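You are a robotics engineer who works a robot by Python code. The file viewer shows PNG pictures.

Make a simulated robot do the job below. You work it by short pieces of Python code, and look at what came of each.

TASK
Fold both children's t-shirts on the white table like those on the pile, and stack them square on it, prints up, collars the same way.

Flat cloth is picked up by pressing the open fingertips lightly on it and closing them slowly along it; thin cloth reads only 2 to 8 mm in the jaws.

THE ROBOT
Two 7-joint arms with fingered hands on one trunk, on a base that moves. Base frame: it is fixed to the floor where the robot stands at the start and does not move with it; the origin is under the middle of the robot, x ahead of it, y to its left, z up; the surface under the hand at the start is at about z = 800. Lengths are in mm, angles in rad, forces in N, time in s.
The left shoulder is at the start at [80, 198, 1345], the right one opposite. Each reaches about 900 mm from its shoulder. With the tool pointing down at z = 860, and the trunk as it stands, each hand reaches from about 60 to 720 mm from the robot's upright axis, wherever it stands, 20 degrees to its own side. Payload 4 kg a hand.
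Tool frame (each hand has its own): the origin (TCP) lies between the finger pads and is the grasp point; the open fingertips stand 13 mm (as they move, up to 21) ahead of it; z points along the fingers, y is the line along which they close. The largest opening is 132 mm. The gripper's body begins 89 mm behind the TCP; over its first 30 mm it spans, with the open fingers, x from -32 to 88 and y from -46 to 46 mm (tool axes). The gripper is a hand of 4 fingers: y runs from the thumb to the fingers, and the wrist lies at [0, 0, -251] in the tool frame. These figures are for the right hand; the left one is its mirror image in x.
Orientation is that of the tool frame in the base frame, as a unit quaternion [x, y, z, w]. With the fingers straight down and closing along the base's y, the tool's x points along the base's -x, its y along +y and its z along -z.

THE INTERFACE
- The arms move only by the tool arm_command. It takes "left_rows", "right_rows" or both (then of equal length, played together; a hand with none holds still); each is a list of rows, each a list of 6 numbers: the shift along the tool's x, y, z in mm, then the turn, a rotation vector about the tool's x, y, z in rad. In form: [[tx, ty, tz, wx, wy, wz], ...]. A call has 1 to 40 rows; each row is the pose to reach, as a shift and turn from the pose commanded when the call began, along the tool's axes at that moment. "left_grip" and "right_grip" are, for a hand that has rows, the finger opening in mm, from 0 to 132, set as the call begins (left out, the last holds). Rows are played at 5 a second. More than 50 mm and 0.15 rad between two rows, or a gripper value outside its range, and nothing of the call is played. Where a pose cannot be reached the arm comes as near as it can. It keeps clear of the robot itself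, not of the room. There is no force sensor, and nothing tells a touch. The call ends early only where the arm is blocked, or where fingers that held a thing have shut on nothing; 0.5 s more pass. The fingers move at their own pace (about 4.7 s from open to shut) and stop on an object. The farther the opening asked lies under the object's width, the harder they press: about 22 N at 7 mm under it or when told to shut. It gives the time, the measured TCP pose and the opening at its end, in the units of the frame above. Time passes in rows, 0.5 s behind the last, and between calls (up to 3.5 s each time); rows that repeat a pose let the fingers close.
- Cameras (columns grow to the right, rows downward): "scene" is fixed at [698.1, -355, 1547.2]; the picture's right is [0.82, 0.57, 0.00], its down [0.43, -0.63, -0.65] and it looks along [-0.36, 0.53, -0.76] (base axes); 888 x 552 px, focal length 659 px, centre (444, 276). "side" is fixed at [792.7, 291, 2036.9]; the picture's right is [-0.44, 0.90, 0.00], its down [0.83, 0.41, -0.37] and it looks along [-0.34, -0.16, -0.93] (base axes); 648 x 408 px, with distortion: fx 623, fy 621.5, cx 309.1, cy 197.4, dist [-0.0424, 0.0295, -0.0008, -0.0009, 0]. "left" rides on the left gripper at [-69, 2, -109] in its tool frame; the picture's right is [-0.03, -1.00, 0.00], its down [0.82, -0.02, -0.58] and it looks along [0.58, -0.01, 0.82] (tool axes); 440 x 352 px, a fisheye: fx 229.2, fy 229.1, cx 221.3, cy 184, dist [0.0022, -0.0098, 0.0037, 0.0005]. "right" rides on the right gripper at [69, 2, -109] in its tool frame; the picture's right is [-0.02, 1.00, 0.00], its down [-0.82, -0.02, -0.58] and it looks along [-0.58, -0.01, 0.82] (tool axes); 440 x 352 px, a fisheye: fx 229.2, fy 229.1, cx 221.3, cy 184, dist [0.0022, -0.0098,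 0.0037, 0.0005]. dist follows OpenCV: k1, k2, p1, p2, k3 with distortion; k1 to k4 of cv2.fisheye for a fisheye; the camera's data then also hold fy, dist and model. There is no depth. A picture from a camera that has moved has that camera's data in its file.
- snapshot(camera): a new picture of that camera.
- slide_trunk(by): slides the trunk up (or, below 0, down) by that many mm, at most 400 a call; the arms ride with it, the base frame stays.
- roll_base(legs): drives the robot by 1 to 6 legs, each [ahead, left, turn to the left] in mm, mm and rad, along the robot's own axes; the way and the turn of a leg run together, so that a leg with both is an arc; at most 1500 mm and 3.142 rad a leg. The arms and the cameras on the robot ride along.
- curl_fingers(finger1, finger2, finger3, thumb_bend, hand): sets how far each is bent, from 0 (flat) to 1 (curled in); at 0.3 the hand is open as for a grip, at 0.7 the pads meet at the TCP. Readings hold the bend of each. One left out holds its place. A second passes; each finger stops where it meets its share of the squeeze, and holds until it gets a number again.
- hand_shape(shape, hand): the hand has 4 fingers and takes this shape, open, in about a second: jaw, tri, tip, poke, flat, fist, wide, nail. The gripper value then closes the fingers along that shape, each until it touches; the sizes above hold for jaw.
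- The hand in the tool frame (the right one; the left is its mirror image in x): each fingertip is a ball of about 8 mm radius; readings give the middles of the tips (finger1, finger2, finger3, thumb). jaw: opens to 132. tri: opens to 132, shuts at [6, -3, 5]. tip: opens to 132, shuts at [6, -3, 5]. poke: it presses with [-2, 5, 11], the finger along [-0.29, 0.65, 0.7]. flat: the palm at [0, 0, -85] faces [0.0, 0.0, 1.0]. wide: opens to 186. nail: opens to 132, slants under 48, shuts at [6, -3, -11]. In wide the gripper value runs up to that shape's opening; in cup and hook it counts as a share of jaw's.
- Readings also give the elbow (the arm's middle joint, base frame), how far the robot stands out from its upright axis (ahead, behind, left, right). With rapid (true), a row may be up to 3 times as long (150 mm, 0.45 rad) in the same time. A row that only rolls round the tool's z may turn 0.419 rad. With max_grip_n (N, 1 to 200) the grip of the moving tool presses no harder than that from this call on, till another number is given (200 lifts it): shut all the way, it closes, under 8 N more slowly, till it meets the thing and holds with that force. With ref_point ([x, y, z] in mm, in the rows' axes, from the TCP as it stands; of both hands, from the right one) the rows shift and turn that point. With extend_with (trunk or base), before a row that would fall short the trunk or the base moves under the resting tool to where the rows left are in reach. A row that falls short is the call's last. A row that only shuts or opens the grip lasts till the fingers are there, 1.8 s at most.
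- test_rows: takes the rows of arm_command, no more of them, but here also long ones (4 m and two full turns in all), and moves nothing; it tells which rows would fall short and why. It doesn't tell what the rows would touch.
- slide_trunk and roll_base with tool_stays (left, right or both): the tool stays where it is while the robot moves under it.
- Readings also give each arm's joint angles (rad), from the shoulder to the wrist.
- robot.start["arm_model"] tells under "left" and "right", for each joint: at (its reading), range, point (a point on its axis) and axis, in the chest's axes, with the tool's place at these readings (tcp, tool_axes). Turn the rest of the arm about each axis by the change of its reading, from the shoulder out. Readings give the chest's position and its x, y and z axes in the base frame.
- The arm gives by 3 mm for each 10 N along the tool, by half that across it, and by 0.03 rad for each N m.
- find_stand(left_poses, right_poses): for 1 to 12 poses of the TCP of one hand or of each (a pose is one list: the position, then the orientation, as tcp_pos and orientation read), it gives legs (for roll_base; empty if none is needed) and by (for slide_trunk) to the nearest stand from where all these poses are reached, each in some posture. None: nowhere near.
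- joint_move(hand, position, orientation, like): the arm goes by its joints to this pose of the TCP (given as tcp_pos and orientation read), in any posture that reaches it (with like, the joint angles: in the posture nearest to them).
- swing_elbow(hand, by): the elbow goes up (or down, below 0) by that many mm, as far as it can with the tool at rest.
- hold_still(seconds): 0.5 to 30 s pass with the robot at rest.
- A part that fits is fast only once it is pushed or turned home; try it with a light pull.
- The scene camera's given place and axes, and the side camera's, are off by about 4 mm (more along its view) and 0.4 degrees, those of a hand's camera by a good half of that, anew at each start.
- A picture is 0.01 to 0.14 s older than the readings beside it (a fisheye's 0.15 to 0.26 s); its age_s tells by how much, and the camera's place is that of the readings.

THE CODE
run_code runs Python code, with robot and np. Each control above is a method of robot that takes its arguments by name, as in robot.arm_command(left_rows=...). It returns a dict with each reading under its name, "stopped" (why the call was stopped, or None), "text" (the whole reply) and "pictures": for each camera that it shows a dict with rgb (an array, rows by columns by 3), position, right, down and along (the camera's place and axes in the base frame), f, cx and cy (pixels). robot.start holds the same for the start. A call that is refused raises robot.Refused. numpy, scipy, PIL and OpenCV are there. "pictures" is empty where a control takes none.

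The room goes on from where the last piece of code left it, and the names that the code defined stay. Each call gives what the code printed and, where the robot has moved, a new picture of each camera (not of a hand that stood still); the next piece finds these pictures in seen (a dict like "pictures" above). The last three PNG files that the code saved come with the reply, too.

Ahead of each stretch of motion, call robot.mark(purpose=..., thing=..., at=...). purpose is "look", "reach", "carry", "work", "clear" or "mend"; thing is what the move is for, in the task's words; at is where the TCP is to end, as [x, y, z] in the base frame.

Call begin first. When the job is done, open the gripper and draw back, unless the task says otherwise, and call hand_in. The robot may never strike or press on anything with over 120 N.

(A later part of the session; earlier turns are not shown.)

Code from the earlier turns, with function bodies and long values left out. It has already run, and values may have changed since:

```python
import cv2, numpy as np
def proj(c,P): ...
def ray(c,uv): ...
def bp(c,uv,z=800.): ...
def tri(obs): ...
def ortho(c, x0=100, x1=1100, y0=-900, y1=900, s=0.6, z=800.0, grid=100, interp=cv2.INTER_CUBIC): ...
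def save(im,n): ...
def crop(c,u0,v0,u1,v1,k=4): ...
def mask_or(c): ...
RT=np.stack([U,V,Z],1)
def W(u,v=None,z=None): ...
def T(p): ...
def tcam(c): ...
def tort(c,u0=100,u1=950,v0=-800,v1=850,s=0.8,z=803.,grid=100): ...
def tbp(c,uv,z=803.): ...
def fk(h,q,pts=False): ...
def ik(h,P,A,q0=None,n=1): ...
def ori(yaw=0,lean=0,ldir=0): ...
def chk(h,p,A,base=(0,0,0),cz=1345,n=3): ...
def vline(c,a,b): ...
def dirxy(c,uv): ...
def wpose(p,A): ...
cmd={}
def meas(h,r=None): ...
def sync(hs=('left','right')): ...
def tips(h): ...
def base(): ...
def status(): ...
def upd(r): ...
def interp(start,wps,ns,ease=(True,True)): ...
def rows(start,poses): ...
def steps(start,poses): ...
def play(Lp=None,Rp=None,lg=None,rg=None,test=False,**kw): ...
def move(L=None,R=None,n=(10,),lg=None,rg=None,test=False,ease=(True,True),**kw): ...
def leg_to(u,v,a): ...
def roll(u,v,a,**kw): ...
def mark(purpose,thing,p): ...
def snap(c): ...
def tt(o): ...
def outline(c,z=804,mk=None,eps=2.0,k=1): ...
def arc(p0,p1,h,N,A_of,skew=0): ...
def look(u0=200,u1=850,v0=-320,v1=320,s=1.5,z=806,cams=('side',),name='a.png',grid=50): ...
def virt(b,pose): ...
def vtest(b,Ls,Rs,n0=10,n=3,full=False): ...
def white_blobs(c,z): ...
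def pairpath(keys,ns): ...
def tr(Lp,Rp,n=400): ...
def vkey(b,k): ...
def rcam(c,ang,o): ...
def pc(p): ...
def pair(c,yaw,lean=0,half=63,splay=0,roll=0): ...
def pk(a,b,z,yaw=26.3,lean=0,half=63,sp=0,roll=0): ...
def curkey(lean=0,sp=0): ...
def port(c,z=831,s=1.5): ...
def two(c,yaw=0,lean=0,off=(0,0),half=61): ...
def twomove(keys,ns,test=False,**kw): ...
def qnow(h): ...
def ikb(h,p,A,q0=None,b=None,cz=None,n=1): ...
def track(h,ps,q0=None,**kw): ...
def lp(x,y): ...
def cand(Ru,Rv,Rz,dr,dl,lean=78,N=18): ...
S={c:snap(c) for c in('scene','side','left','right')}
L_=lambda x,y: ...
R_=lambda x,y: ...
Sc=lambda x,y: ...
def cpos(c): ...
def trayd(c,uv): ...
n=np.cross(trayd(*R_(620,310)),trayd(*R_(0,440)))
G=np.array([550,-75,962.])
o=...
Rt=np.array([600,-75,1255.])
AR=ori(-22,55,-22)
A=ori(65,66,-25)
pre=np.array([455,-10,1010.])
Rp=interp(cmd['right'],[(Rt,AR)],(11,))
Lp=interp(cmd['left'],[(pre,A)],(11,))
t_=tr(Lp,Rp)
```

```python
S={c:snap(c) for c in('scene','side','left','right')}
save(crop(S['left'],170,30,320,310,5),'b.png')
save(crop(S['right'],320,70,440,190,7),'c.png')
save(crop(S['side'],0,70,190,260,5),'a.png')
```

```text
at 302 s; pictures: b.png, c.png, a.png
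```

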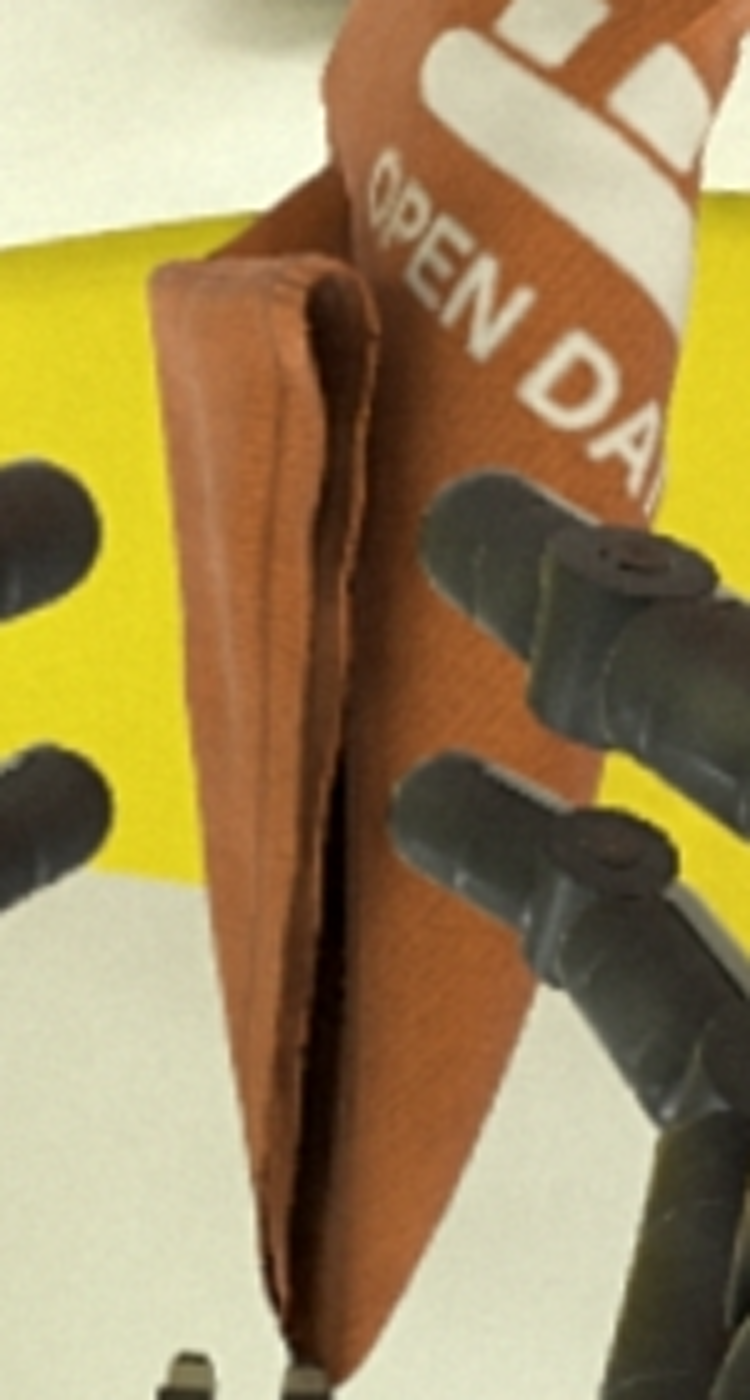

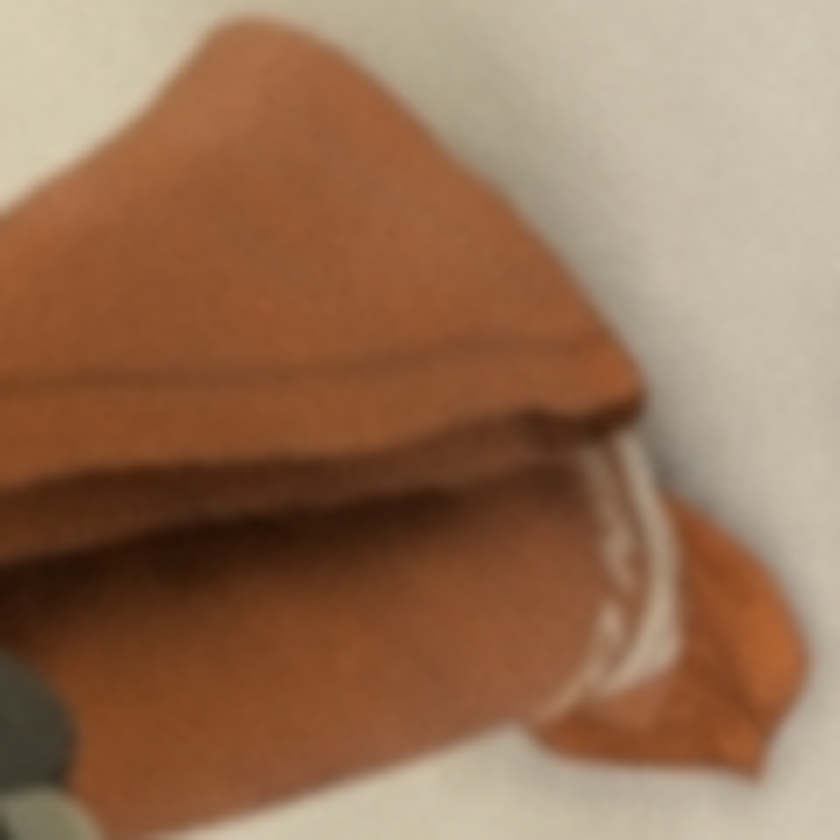

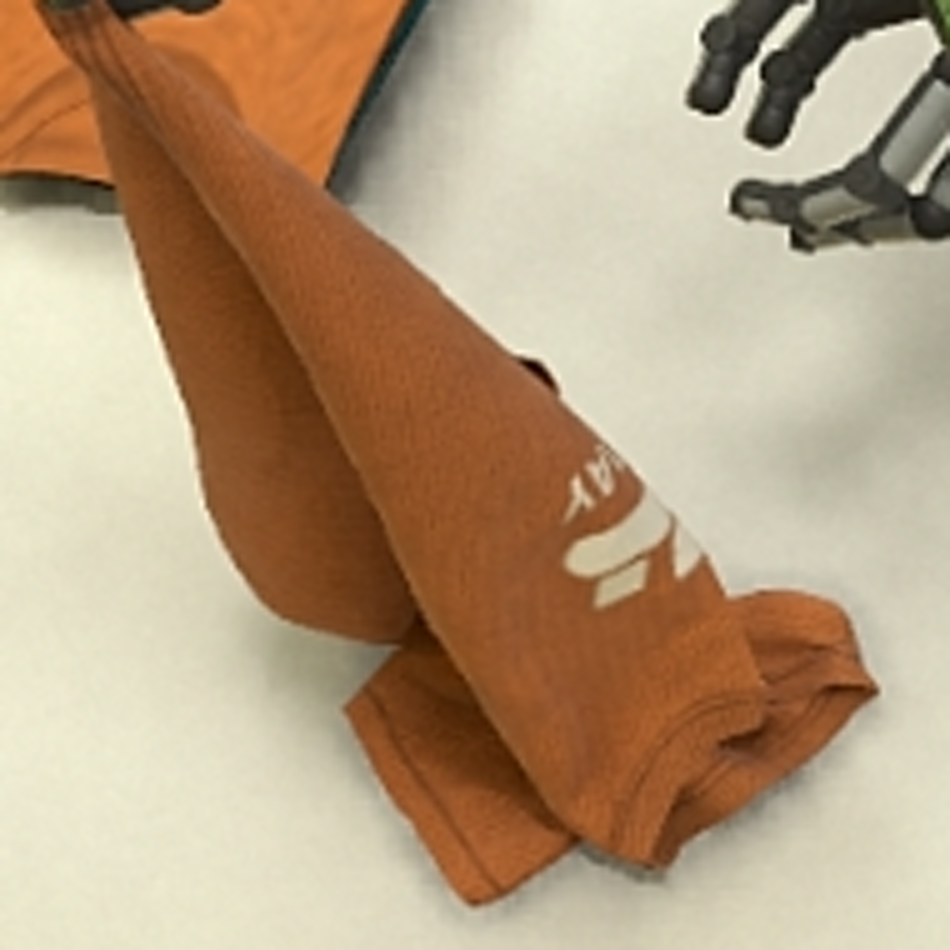

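```python
L_=lambda x,y:(S['left'],(170+x/5-.4,30+y/5-.4)); R_=lambda x,y:(S['right'],(320+x/7-.4,70+y/7-.4)); Sd=lambda x,y:(S['side'],(0+x/5-.4,70+y/5-.4))
print('corner',tt([L_(320,272),R_(645,400)]),tt([L_(320,272),R_(645,400),Sd(540,362)]))
print('N',tt([L_(490,310),R_(617,540)]))
print('D',tt([L_(575,385),R_(607,630)]))
print('P',tt([L_(405,235),R_(600,470)]))
print('bulge',tt([L_(153,275),R_(235,20)]))
o=cpos(S['right']); o2=cpos(S['left'])
for nm,(a,b),uvs in(('outer',((520,412),(0,490)),((325,400),(312,530),(302,720),(280,1000))),('inner',((540,460),(0,565)),((378,340),(360,520),(345,700),(320,900))),('stitch',((590,340),(0,385)),((275,330),(268,550),(255,900)))):
    n=np.cross(trayd(*R_(*a)),trayd(*R_(*b)))
    for uv in uvs:
        d=trayd(*L_(*uv)); t=n@(o-o2)/(n@d); print(nm,uv,(o2+t*d).round())
```

```text
corner (array([ 538.9, -173.1,  928.7]), [array([2.1, 0.5]), array([ 0.5, -1.4])]) (array([ 534. , -176.1,  935.4]), [array([-2.3,  5.7]), array([ 2.5, -2.6]), array([1.5, 4.2])])
N (array([ 547.4, -140.1,  936. ]), [array([-0.2, -0. ]), array([-0. ,  0.1])])
D (array([ 547. , -122.7,  952. ]), [array([-1.1, -0.4]), array([-0.2,  0.8])])
P (array([ 553.2, -156.5,  918. ]), [array([3.7, 1.1]), array([ 0.8, -2.4])])
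bulge (array([ 643.9, -271.5,  897.1]), [array([2.7, 0.5]), array([ 0.8, -2.2])])
outer (325, 400) [ 542. -175.  956.]
outer (312, 530) [ 545. -179.  985.]
outer (302, 720) [ 553. -183. 1029.]
outer (280, 1000) [ 564. -191. 1104.]
inner (378, 340) [ 543. -163.  943.]
inner (360, 520) [ 547. -168.  982.]
inner (345, 700) [ 553. -173. 1023.]
inner (320, 900) [ 558. -179. 1074.]
stitch (275, 330) [ 539. -186.  940.]
stitch (268, 550) [ 550. -191.  990.]
stitch (255, 900) [ 568. -201. 1079.]
at 302 s; pictures: none, as the robot has not moved
```

```python
Rt=np.array([528,-252,1218.]); AR=ori(-18,52,-18)
A=ori(62,64,-28); G=np.array([517,-213,918.]); pre=G-90*A[:,2]
Rp=interp(cmd['right'],[(Rt,AR)],(7,)); Lp=interp(cmd['left'],[(pre,A)],(7,))
t_=tr(Lp+[(G,A)],Rp+[Rp[-1]]); print(pre,t_)
for h,ps in(('left',Lp),('right',Rp)):
    o=track(h,ps); print(h,o[-1][0],o[-1][1].round(2),(fk(h,o[-1][1],True)[2]+[base()[0],base()[1],1425.6]).round()[3:])
if 'short' not in t_:
    mark('mend','orange t-shirt, free hem corner',pre)
    r=play(Lp,Rp); status()
```

```text
[ 445.57707643 -175.0237579   957.45340321] every row is in reach
left 1.5129654769169163e-05 [-0.91 -0.22  0.07  1.77  2.3   0.74  2.12] [[  58.  171. 1091.]
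 [ 119.   93. 1059.]
 [ 246.  -70. 1068.]
 [ 301. -100. 1037.]]
right 2.8980781795958714e-05 [-0.19 -0.29  0.82  2.01  2.02  2.1  -0.44] [[ 143. -232. 1139.]
 [ 226. -215. 1200.]
 [ 339. -193. 1373.]
 [ 391. -210. 1330.]]
t 307.2 stopped None base [-4.941e+00 -4.738e+01  6.000e-03] chest z 1425.6
left [ 447.1 -173.1  957.7] err [1.5 1.9 0.2] 0.007 grip 33.3 tipz [939.2 971.8 971.5 940.4] q [-0.91 -0.24  0.07  1.78  2.28  0.75  2.13]
right [ 528.6 -249.8 1218.1] err [0.6 2.2 0.1] 0.005 grip 0.0 tipz [1209.5 1207.  1218.  1216.9] q [-0.22 -0.29  0.83  2.01  1.99  2.11 -0.43]
at 307 s; pictures: scene, right, left, side
```

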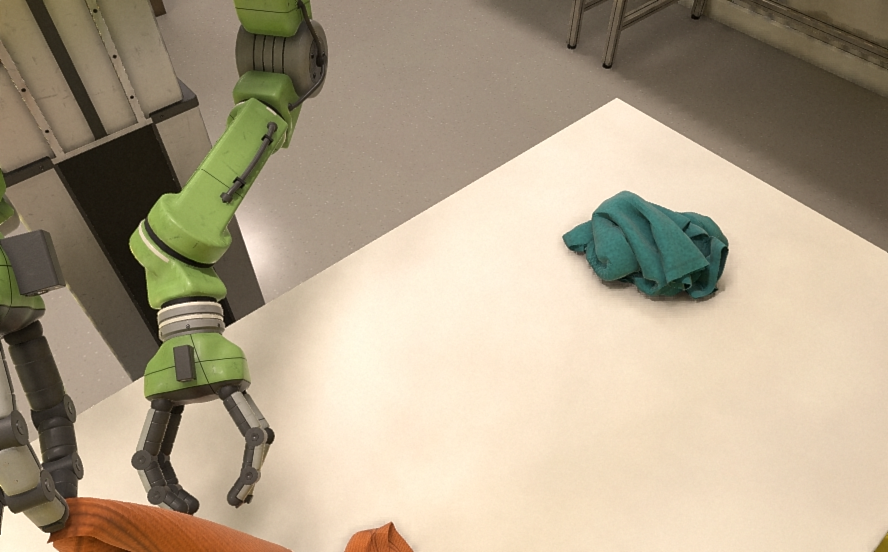

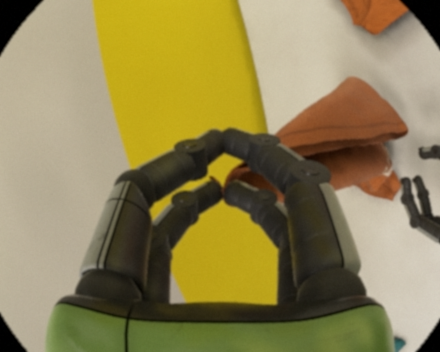

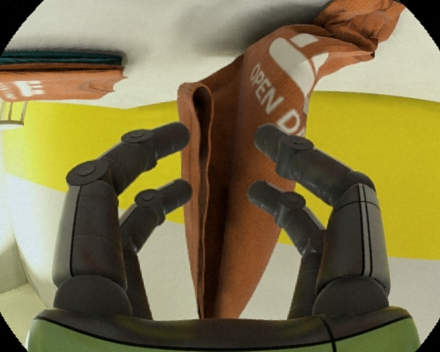

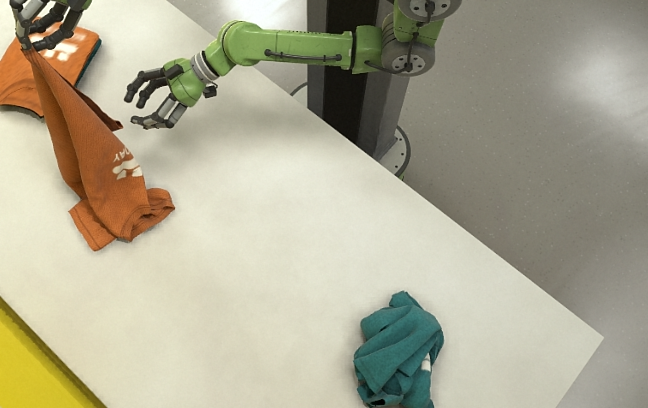

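```python
S={c:snap(c) for c in('side','left','right')}
save(crop(S['left'],150,30,300,310,5),'b.png')
save(crop(S['right'],320,70,440,190,7),'c.png')
save(crop(S['side'],0,70,190,260,5),'a.png')
```

```text
at 309 s; pictures: b.png, c.png, a.png
```

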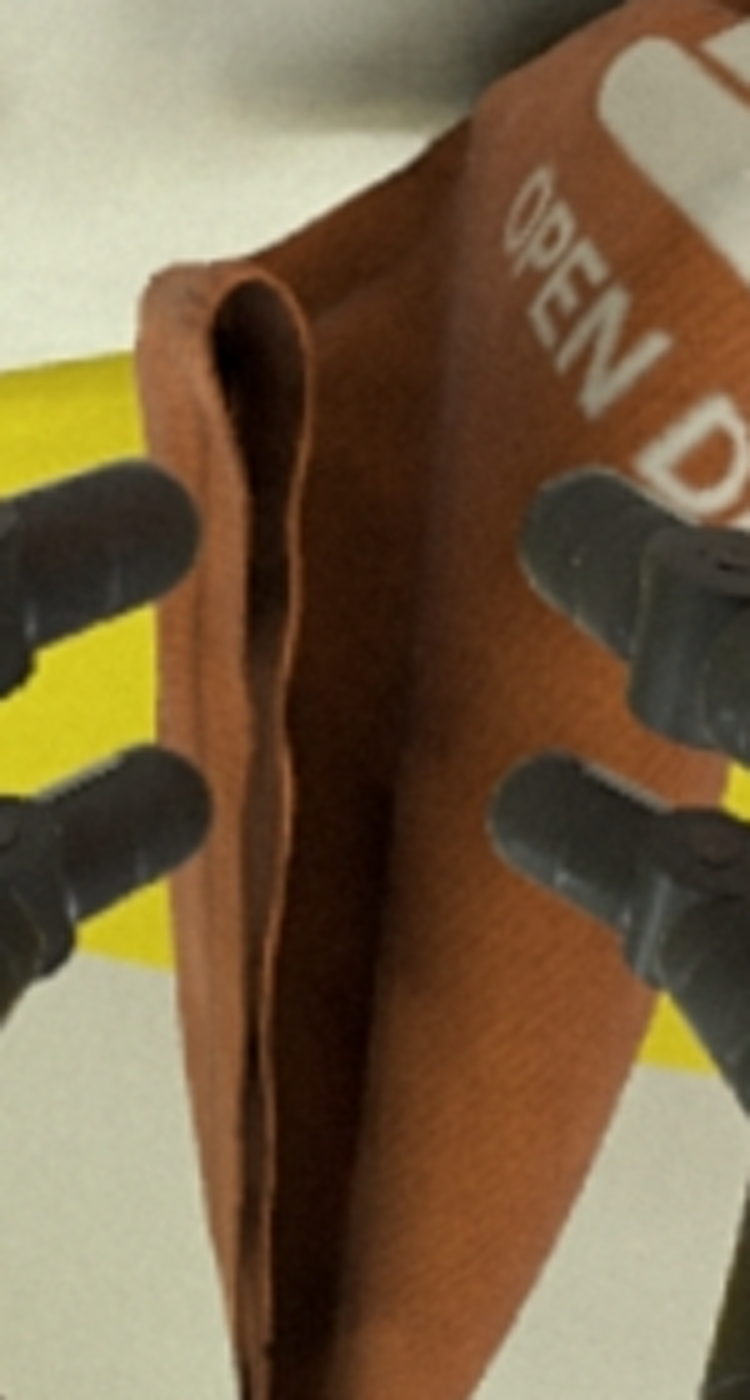

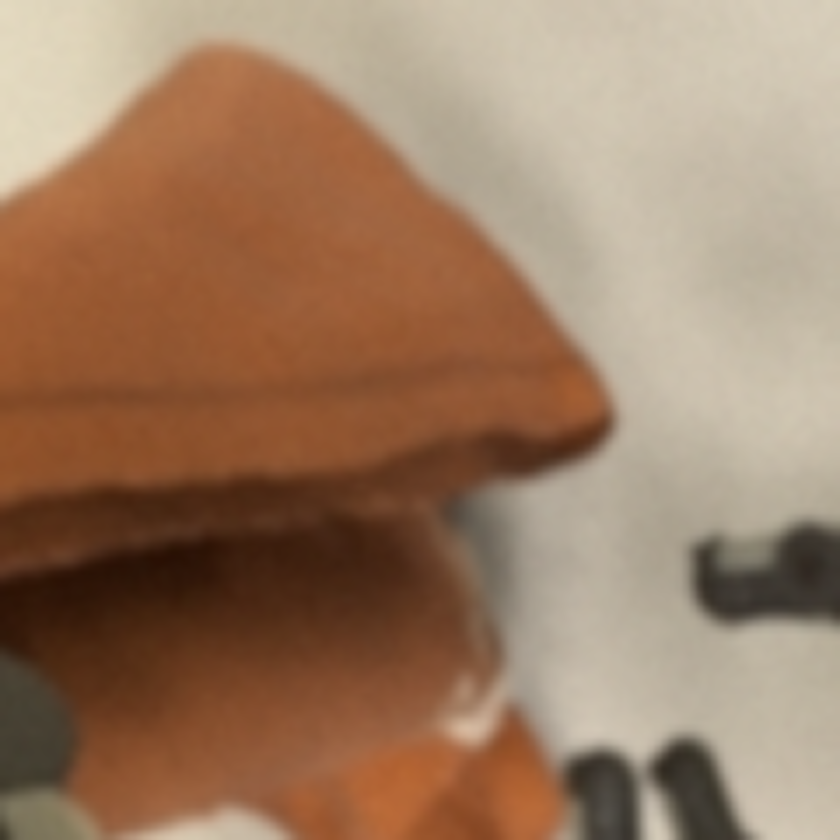

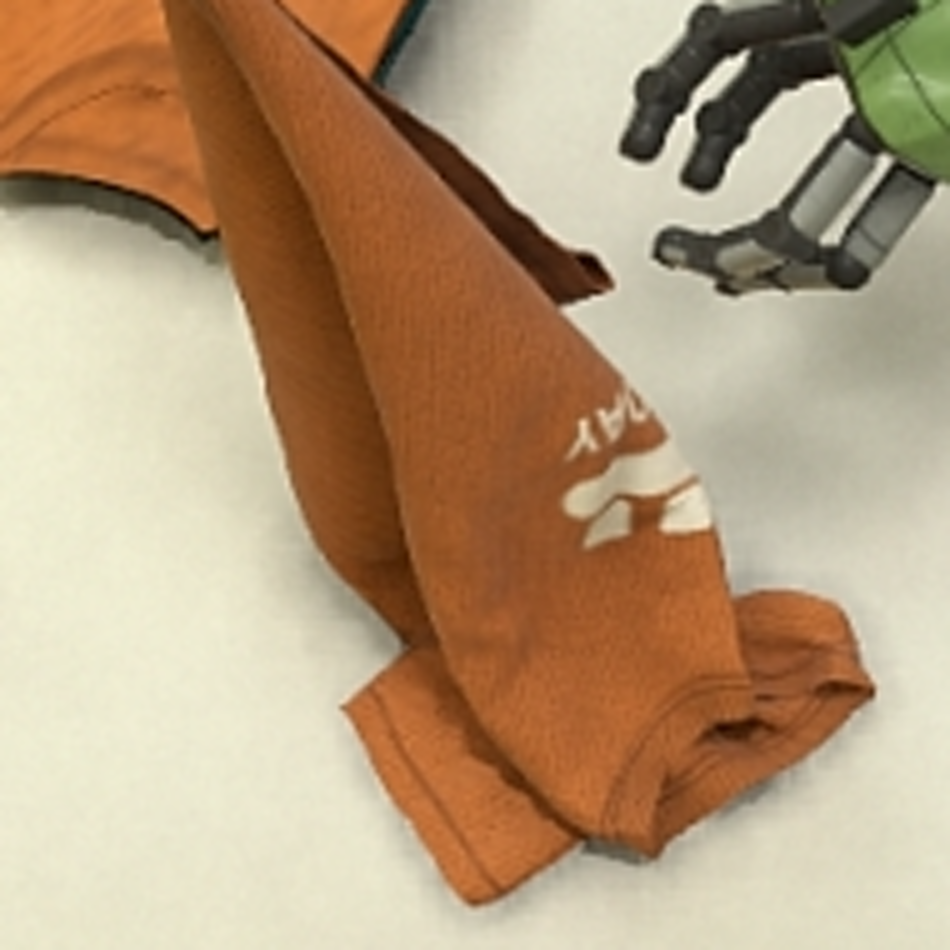

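```python
L_=lambda x,y:(S['left'],(150+x/5-.4,30+y/5-.4))
C,e=tt([L_(255,272),R_(612,420),Sd(614,287)]); print('corner',C,e, tt([L_(255,272),R_(612,420)]),tt([L_(255,272),Sd(614,287)]))
o=cpos(S['right']); o2=cpos(S['left'])
for nm,(a,b),uvs in(('outer',((490,432),(0,503)),((215,370),(247,480),(248,720),(240,1000))),('inner',((520,475),(0,575)),((310,350),(293,520),(287,750),(265,1000)))):
    n=np.cross(trayd(*R_(*a)),trayd(*R_(*b)))
    for uv in uvs:
        d=trayd(*L_(*uv)); t=n@(o-o2)/(n@d); print(nm,uv,(o2+t*d).round())
```

```text
corner [ 482.8 -213.3  893.3] [array([-0.5,  1.5]), array([1.9, 0.3]), array([-0.9,  1.2])] (array([ 485.8, -213.8,  891.5]), [array([1.1, 0.3]), array([ 0.3, -0.4])]) (array([ 480. , -212.4,  893.6]), [array([-1.4,  0.9]), array([0.3, 0.5])])
outer (215, 370) [ 480. -218.  908.]
outer (247, 480) [ 491. -218.  925.]
outer (248, 720) [ 500. -223.  966.]
outer (240, 1000) [ 509. -231. 1023.]
inner (310, 350) [ 489. -206.  905.]
inner (293, 520) [ 492. -210.  932.]
inner (287, 750) [ 499. -215.  971.]
inner (265, 1000) [ 504. -222. 1019.]
at 309 s; pictures: none, as the robot has not moved
```

```python
A=ori(60,66,-30); low=np.array([496.5,-219,905.]); G=low+18*A[:,0]-5*A[:,2]
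Lp=interp(cmd['left'],[(G-32*A[:,2]*[1,1,0.5],A),(G,A)],(3,4))
r=robot.test_rows(left_rows=rows(cmd['left'],Lp)); print(G,r['text'][:200])
if 'short' not in r['text']:
    mark('reach','orange t-shirt, left hem corner',G)
    r=play(Lp,None); status()
    p1=snap('left'); save(crop(p1,120,40,330,280,4),'a.png')
```

```text
[ 498.88462891 -220.37676614  923.47750145] every row is in reach
left fingertips at the last pose, as now bent (base frame): [[407.0, -356.0, 905.0], [417.0, -366.0, 938.0], [453.0, -331.0, 938.0], [442.0, -320.0, 905.0]]
t 313.3 stopped None base [-4.941e+00 -4.738e+01  6.000e-03] chest z 1425.6
left [ 499.9 -218.7  923.8] err [1.  1.7 0.3] 0.006 grip 33.3 tipz [905.4 938.5 937.7 906.2] q [-0.85  0.    0.    1.48  2.28  0.52  2.25]
right [ 528.4 -249.5 1218.1] err [0.4 2.5 0.1] 0.005 grip 0.0 tipz [1209.5 1207.  1218.  1216.9] q [-0.22 -0.29  0.83  2.01  1.99  2.11 -0.43]
at 313 s; pictures: scene, left, side, a.png
```

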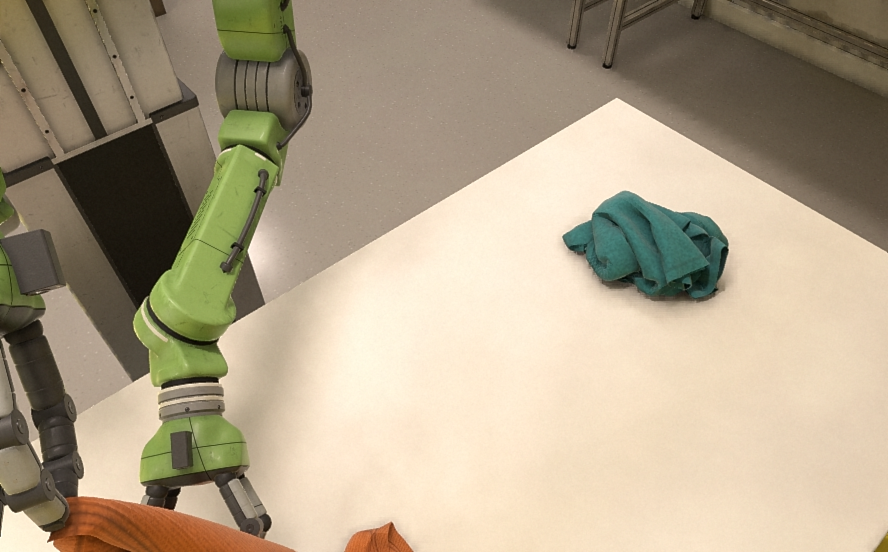

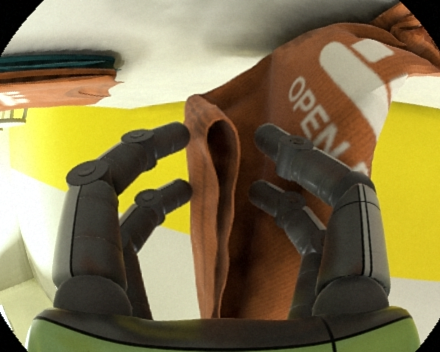

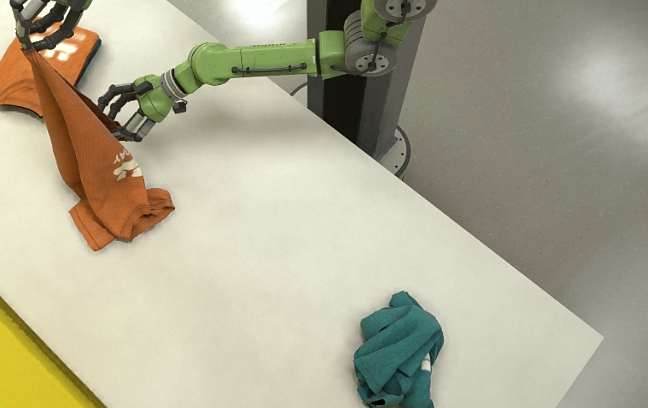

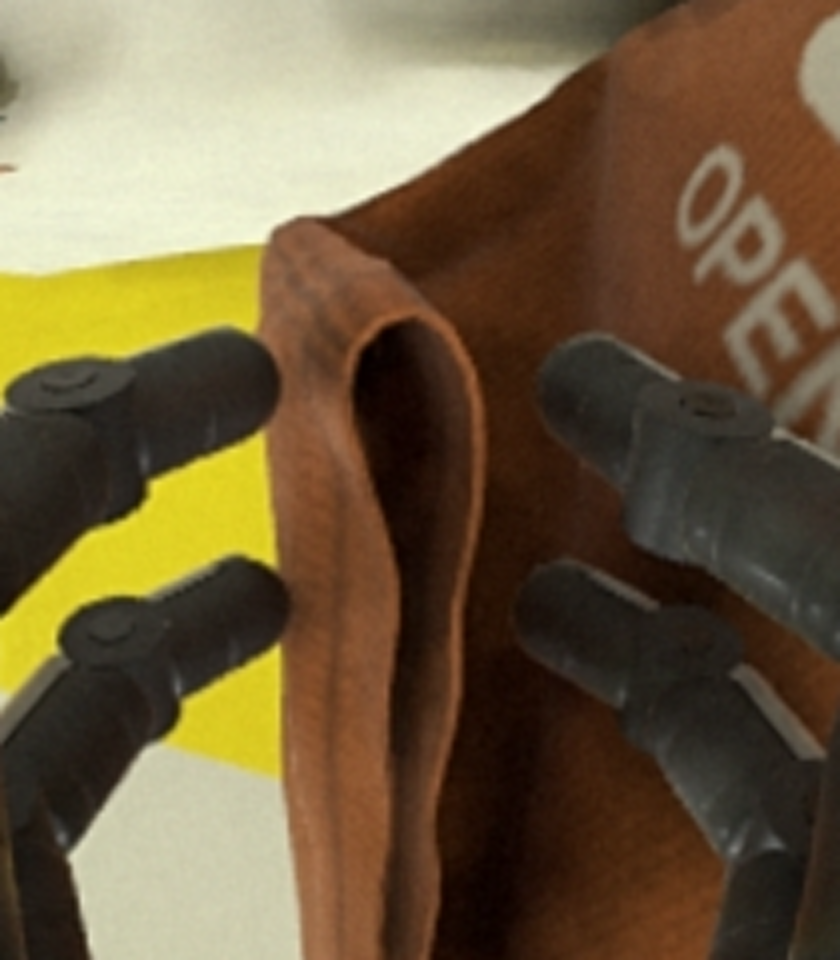

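```python
G2=G+4*A[:,2]-3*A[:,0]*0+np.array([-1,-2,0.])
move(L=[(G2,A),(G2,A)],n=(2,4),lg=0); status()
p1=snap('left'); save(crop(p1,120,40,330,280,4),'a.png')
```

```text
t 317.0 stopped None base [-4.941e+00 -4.738e+01  6.000e-03] chest z 1425.6
left [ 501.9 -222.4  922.8] err [0.8 1.8 0.9] 0.007 grip 0.0 tipz [904.3 936.7 936.8 903.7] q [-0.85  0.02 -0.    1.46  2.28  0.52  2.26]
right [ 528.4 -249.6 1218.1] err [0.4 2.4 0.1] 0.005 grip 0.0 tipz [1209.5 1207.  1218.  1216.9] q [-0.22 -0.29  0.83  2.01  1.99  2.11 -0.43]
at 317 s; pictures: scene, left, side, a.png
```

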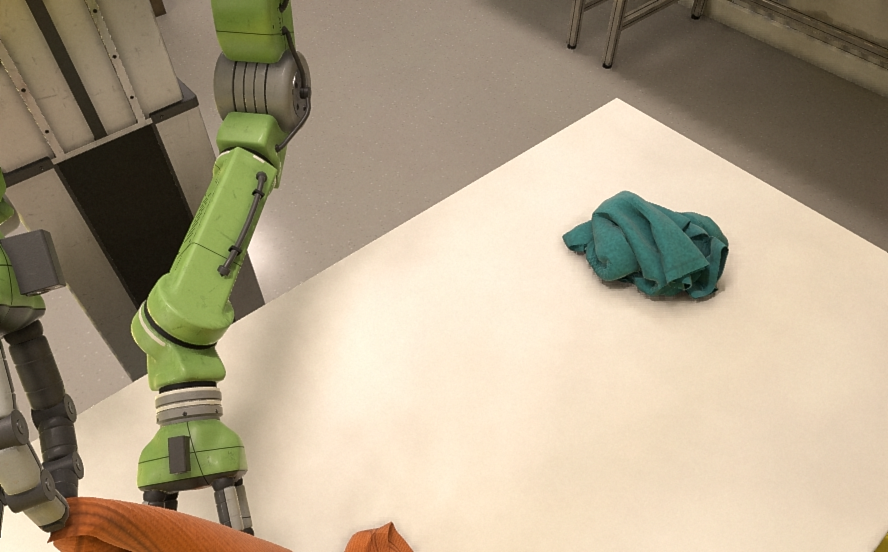

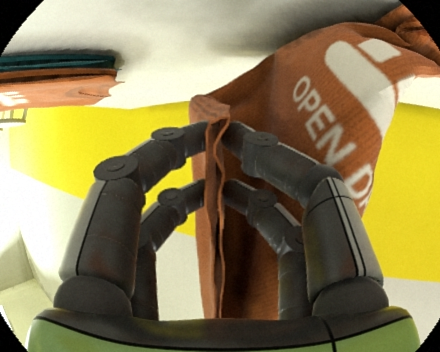

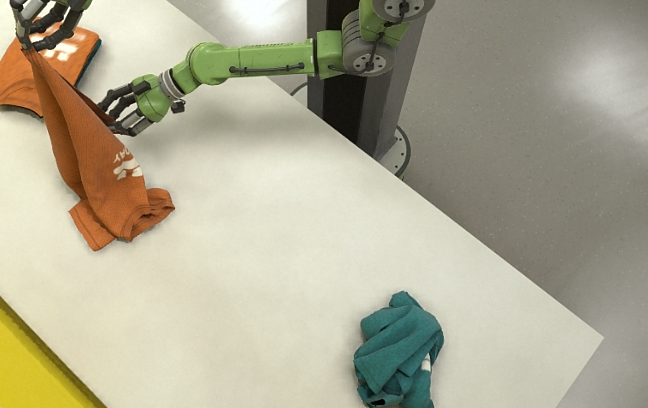

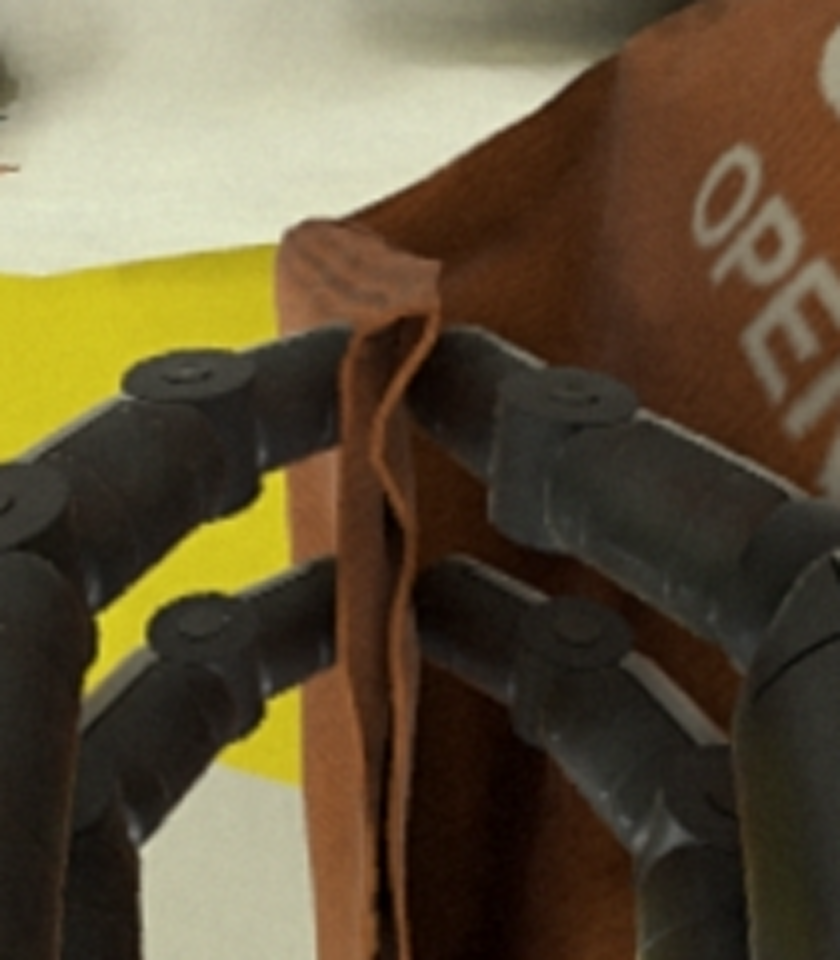

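```python
Lw=[((465,-155,1045),ori(45,54,-30)),((465,-25,1225),ori(18,45,-18)),((480,88,1360),ori(0,52,0))]
Rw=[((560,-245,1290),ori(-25,54,-14)),((555,-235,1380),ori(-55,56,-5)),((490,-200,1365),ori(-90,53,0))]
ns=(8,9,9)
Lp=interp(cmd['left'],Lw,ns); Rp=interp(cmd['right'],Rw,ns)
print(steps(cmd['left'],Lp),steps(cmd['right'],Rp))
print([int(np.linalg.norm(l[0]+18*l[1][:,0]+5*l[1][:,2]-(r[0]-18*r[1][:,0]+5*r[1][:,2]))) for l,r in zip([cmd['left']]+Lp,[cmd['right']]+Rp)])
t_=tr(Lp,Rp); print(t_)
oL=track('left',Lp); oR=track('right',Rp)
print([int(np.linalg.norm(fk('left',a[1],True)[2][5]-fk('right',b[1],True)[2][3])) for a,b in zip(oL,oR)]); print(oL[-1],oR[-1])
```

```text
(np.float64(26.45045808726105), 0.0722413185491343) (np.float64(13.302998531822931), 0.09353182956459531)
[279, 278, 275, 272, 270, 267, 265, 263, 260, 257, 255, 255, 256, 258, 259, 260, 261, 260, 259, 257, 255, 255, 257, 261, 265, 269, 271]
every row is in reach
[224, 214, 204, 194, 186, 183, 184, 189, 197, 208, 221, 235, 251, 266, 282, 298, 312, 327, 343, 360, 376, 391, 405, 417, 425, 430]
(np.float64(8.045103928293647e-05), array([-0.29699773, -0.54330152,  1.65806   ,  1.67658338,  1.96569167,
        2.43445181, -0.83086066])) (np.float64(2.8553149814820356e-05), array([-0.19885419, -0.19376144,  1.31547801,  1.86033801,  1.65957749,
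        2.86233999,  0.31053141]))
at 319 s; pictures: scene, side
```

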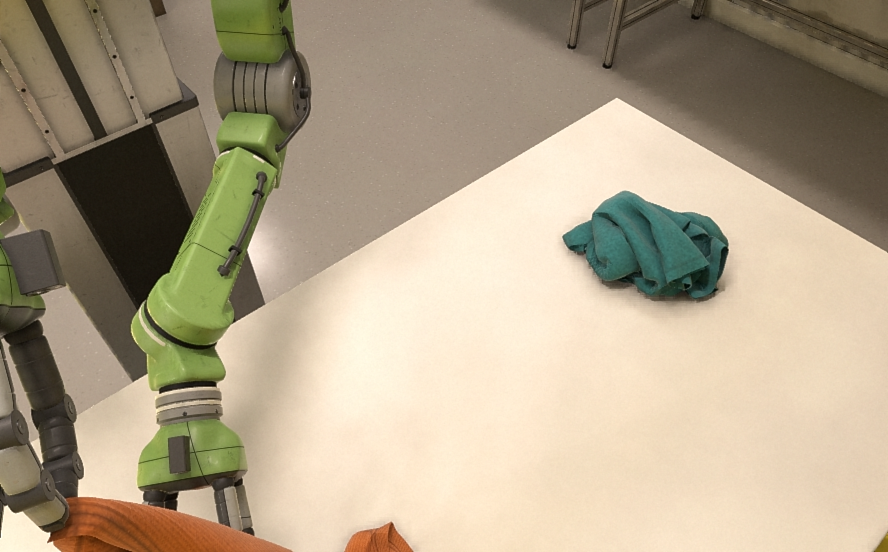

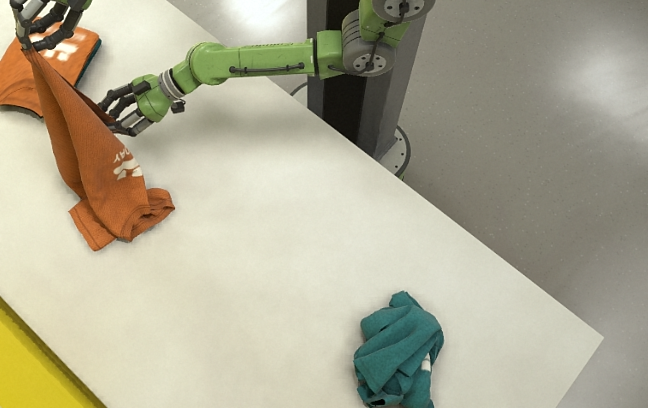

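```python
mark('work','orange t-shirt, spread by its hem',Lw[-1][0])
r=play(Lp,Rp); status()
```

```text
t 324.9 stopped None base [-4.941e+00 -4.738e+01  6.000e-03] chest z 1429.1
left [ 480.1   90.5 1360.2] err [0.1 2.5 0.2] 0.003 grip 0.0 tipz [1349.6 1348.3 1360.3 1359.8] q [-0.28 -0.45  1.54  1.77  1.87  2.57 -0.95]
right [ 490.9 -196.7 1365.5] err [0.9 3.3 0.5] 0.005 grip 0.0 tipz [1347.5 1376.3 1376.7 1346.9] q [-0.23 -0.19  1.3   1.88  1.61  2.88  0.29]
at 325 s; pictures: scene, right, left, side
```

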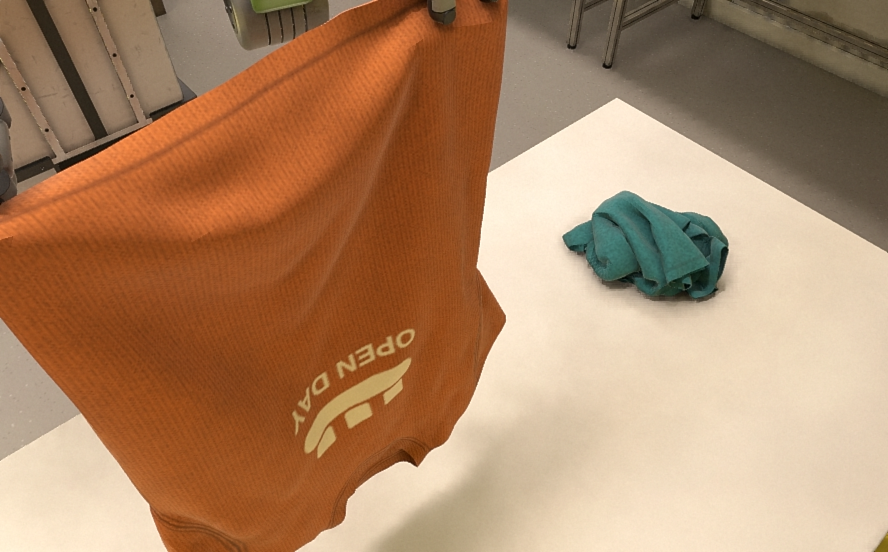

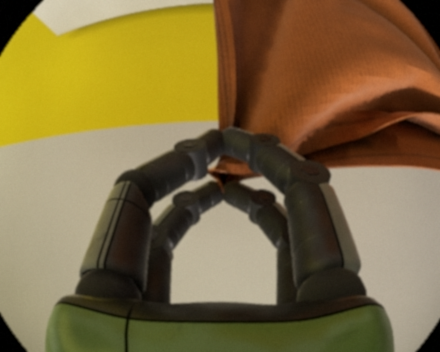

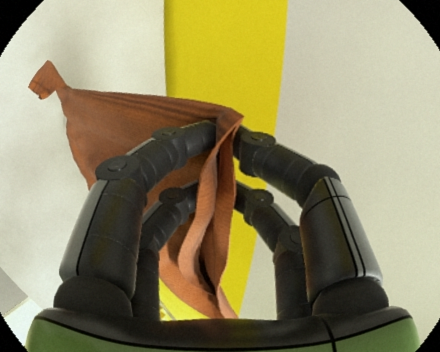

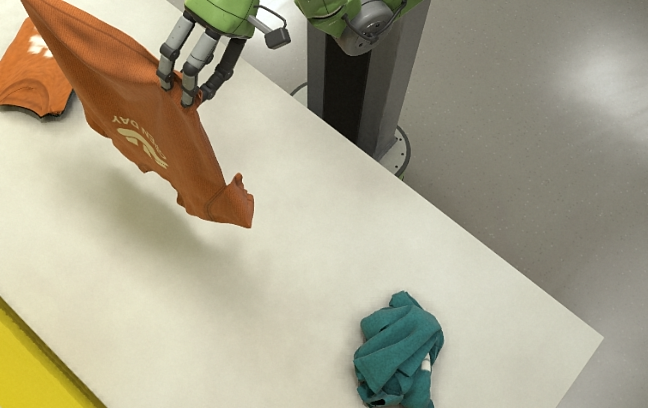

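```python
S={c:snap(c) for c in('scene','side','left','right')}
save(S['scene']['rgb'],'a.png'); save(crop(S['side'],0,0,320,260,3),'b.png'); save(np.hstack([crop(S['left'],0,0,440,352,2),crop(S['right'],0,0,440,352,2)]),'c.png')
for u,z,lean in((300,1300,45),(300,1300,35),(330,1300,45),(270,1290,40),(300,1330,50)):
    Lp=interp(cmd['left'],[((u,108,z),ori(0,lean,0))],(8,)); Rp=interp(cmd['right'],[((u,-200,z+4),ori(-90,lean,0))],(8,))
    print(u,z,lean,tr(Lp,Rp,250))
```

```text
300 1300 45 left hand would fall short: row 5, 6, 7, 8 (row 5: the arm would meet the robot's body; short by 26.0 mm and 0.017 rad | right hand would fall short: row 5, 6, 7, 8 (row 5: the arm would meet the robot's body; short by 18.0 mm and 0.017 rad
300 1300 35 left hand would fall short: row 4, 5, 6, 7, 8 (row 4: joint 3, 6 at its end (1 is at the shoulder); short by 20.0 mm and 0.035 rad | right hand would fall short: row 4, 5, 6, 7, 8 (row 4: joint 3, 6 at its end (1 is at the shoulder); short by 23.0 mm
330 1300 45 left hand would fall short: row 6, 7, 8 (row 6: the arm would meet the robot's body; short by 24.0 mm and 0.017 rad | right hand would fall short: row 6, 7, 8 (row 6: the arm would meet the robot's body; short by 17.0 mm and 0.017 rad
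270 1290 40 left hand would fall short: row 4, 5, 6, 7, 8 (row 4: the arm would meet the robot's body; short by 7.0 mm and 0.0 rad | right hand would fall short: row 5, 6, 7, 8 (row 5: the arm would meet the robot's body; short by 37.0 mm and 0.035 rad
300 1330 50 left hand would fall short: row 5, 6, 7, 8 (row 5: the arm would meet the robot's body; short by 30.0 mm and 0.0 rad | right hand would fall short: row 5, 6, 7, 8 (row 5: the arm would meet the robot's body; short by 22.0 mm and 0.0 rad
at 330 s; pictures: scene, side, a.png, b.png, c.png
```

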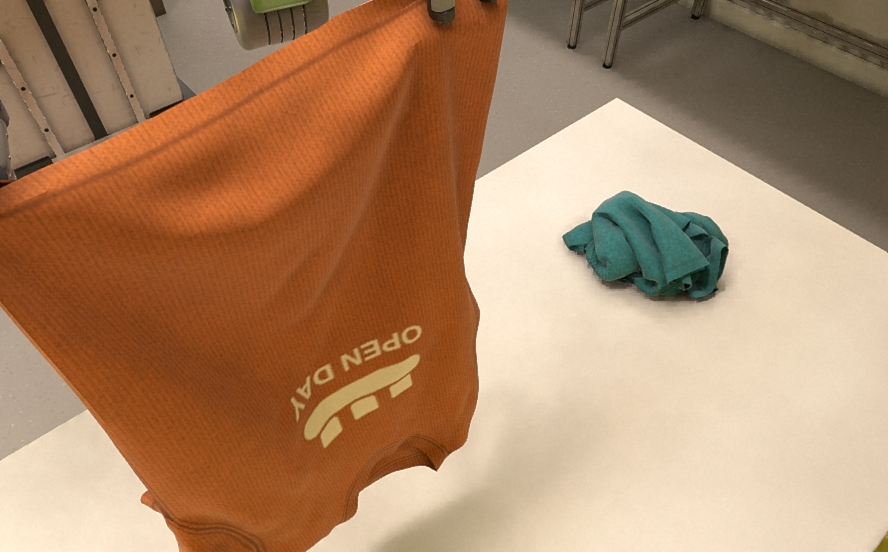

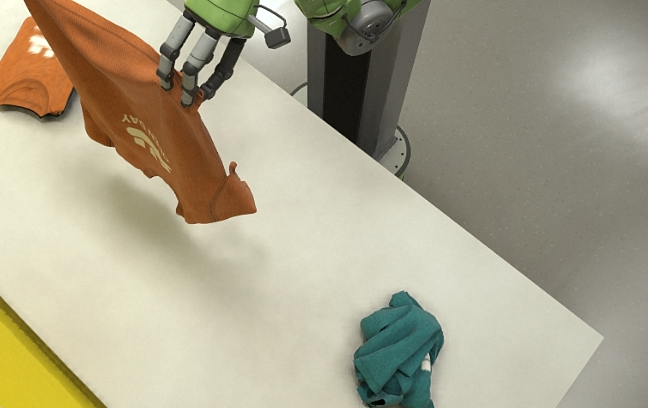

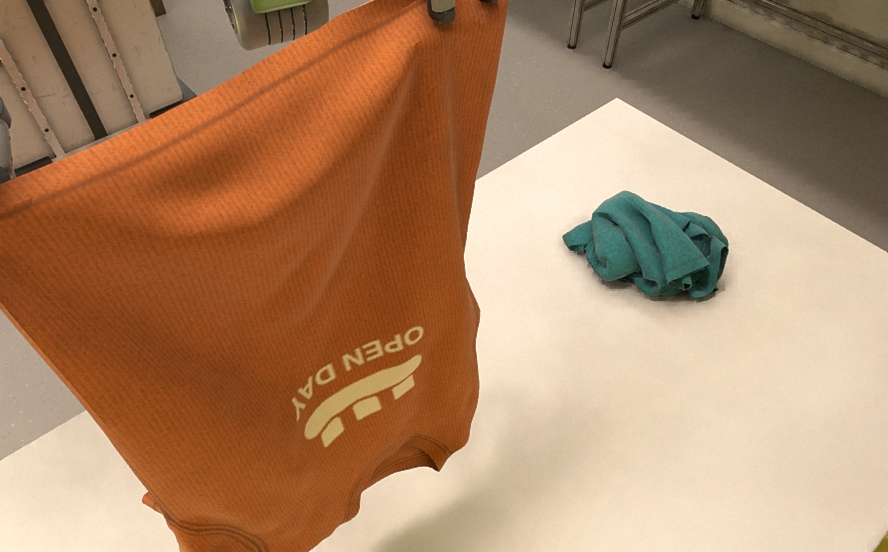

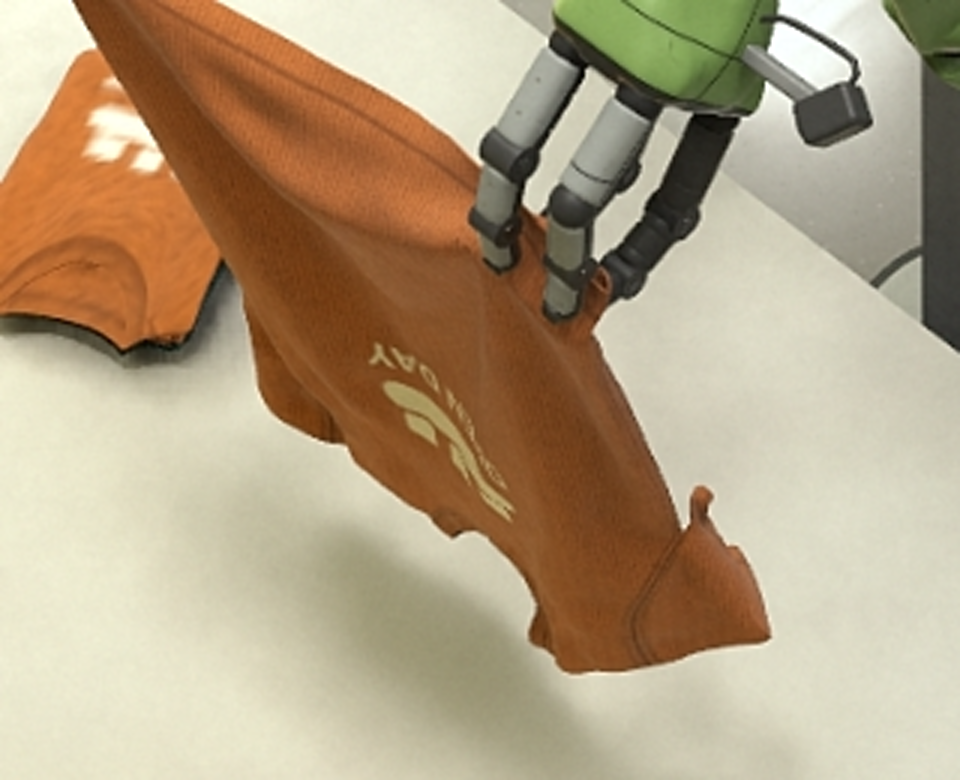

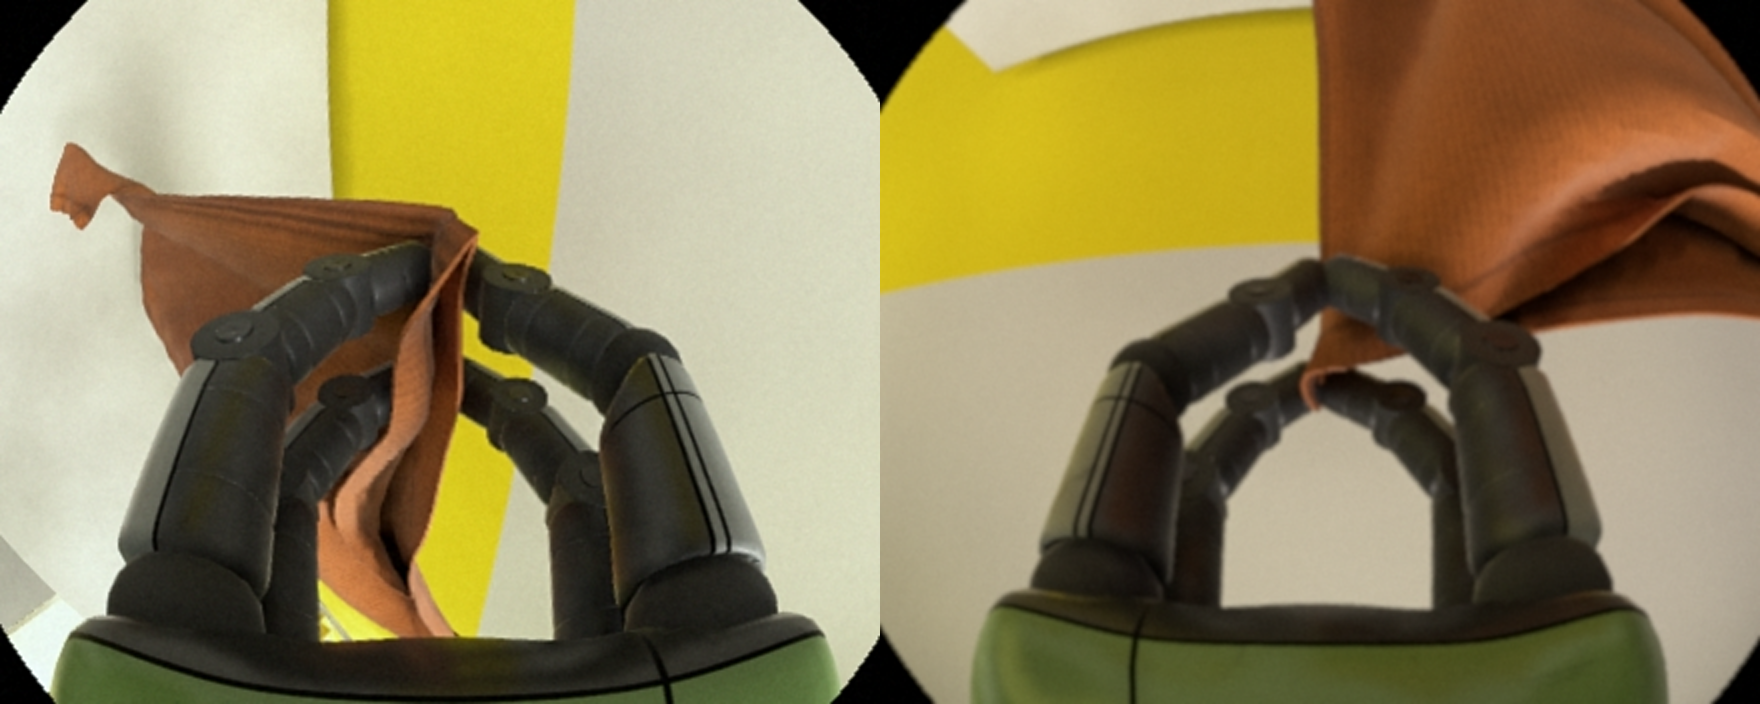

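```python
import linecache
ks=[k for k in linecache.cache if k.startswith('<')]
print(len(ks),ks[:3],ks[-3:], ori.__code__.co_filename)
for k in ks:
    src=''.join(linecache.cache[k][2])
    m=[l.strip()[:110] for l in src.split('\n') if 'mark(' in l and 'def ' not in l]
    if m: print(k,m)
```

```text
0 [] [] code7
at 330 s; pictures: none, as the robot has not moved
```

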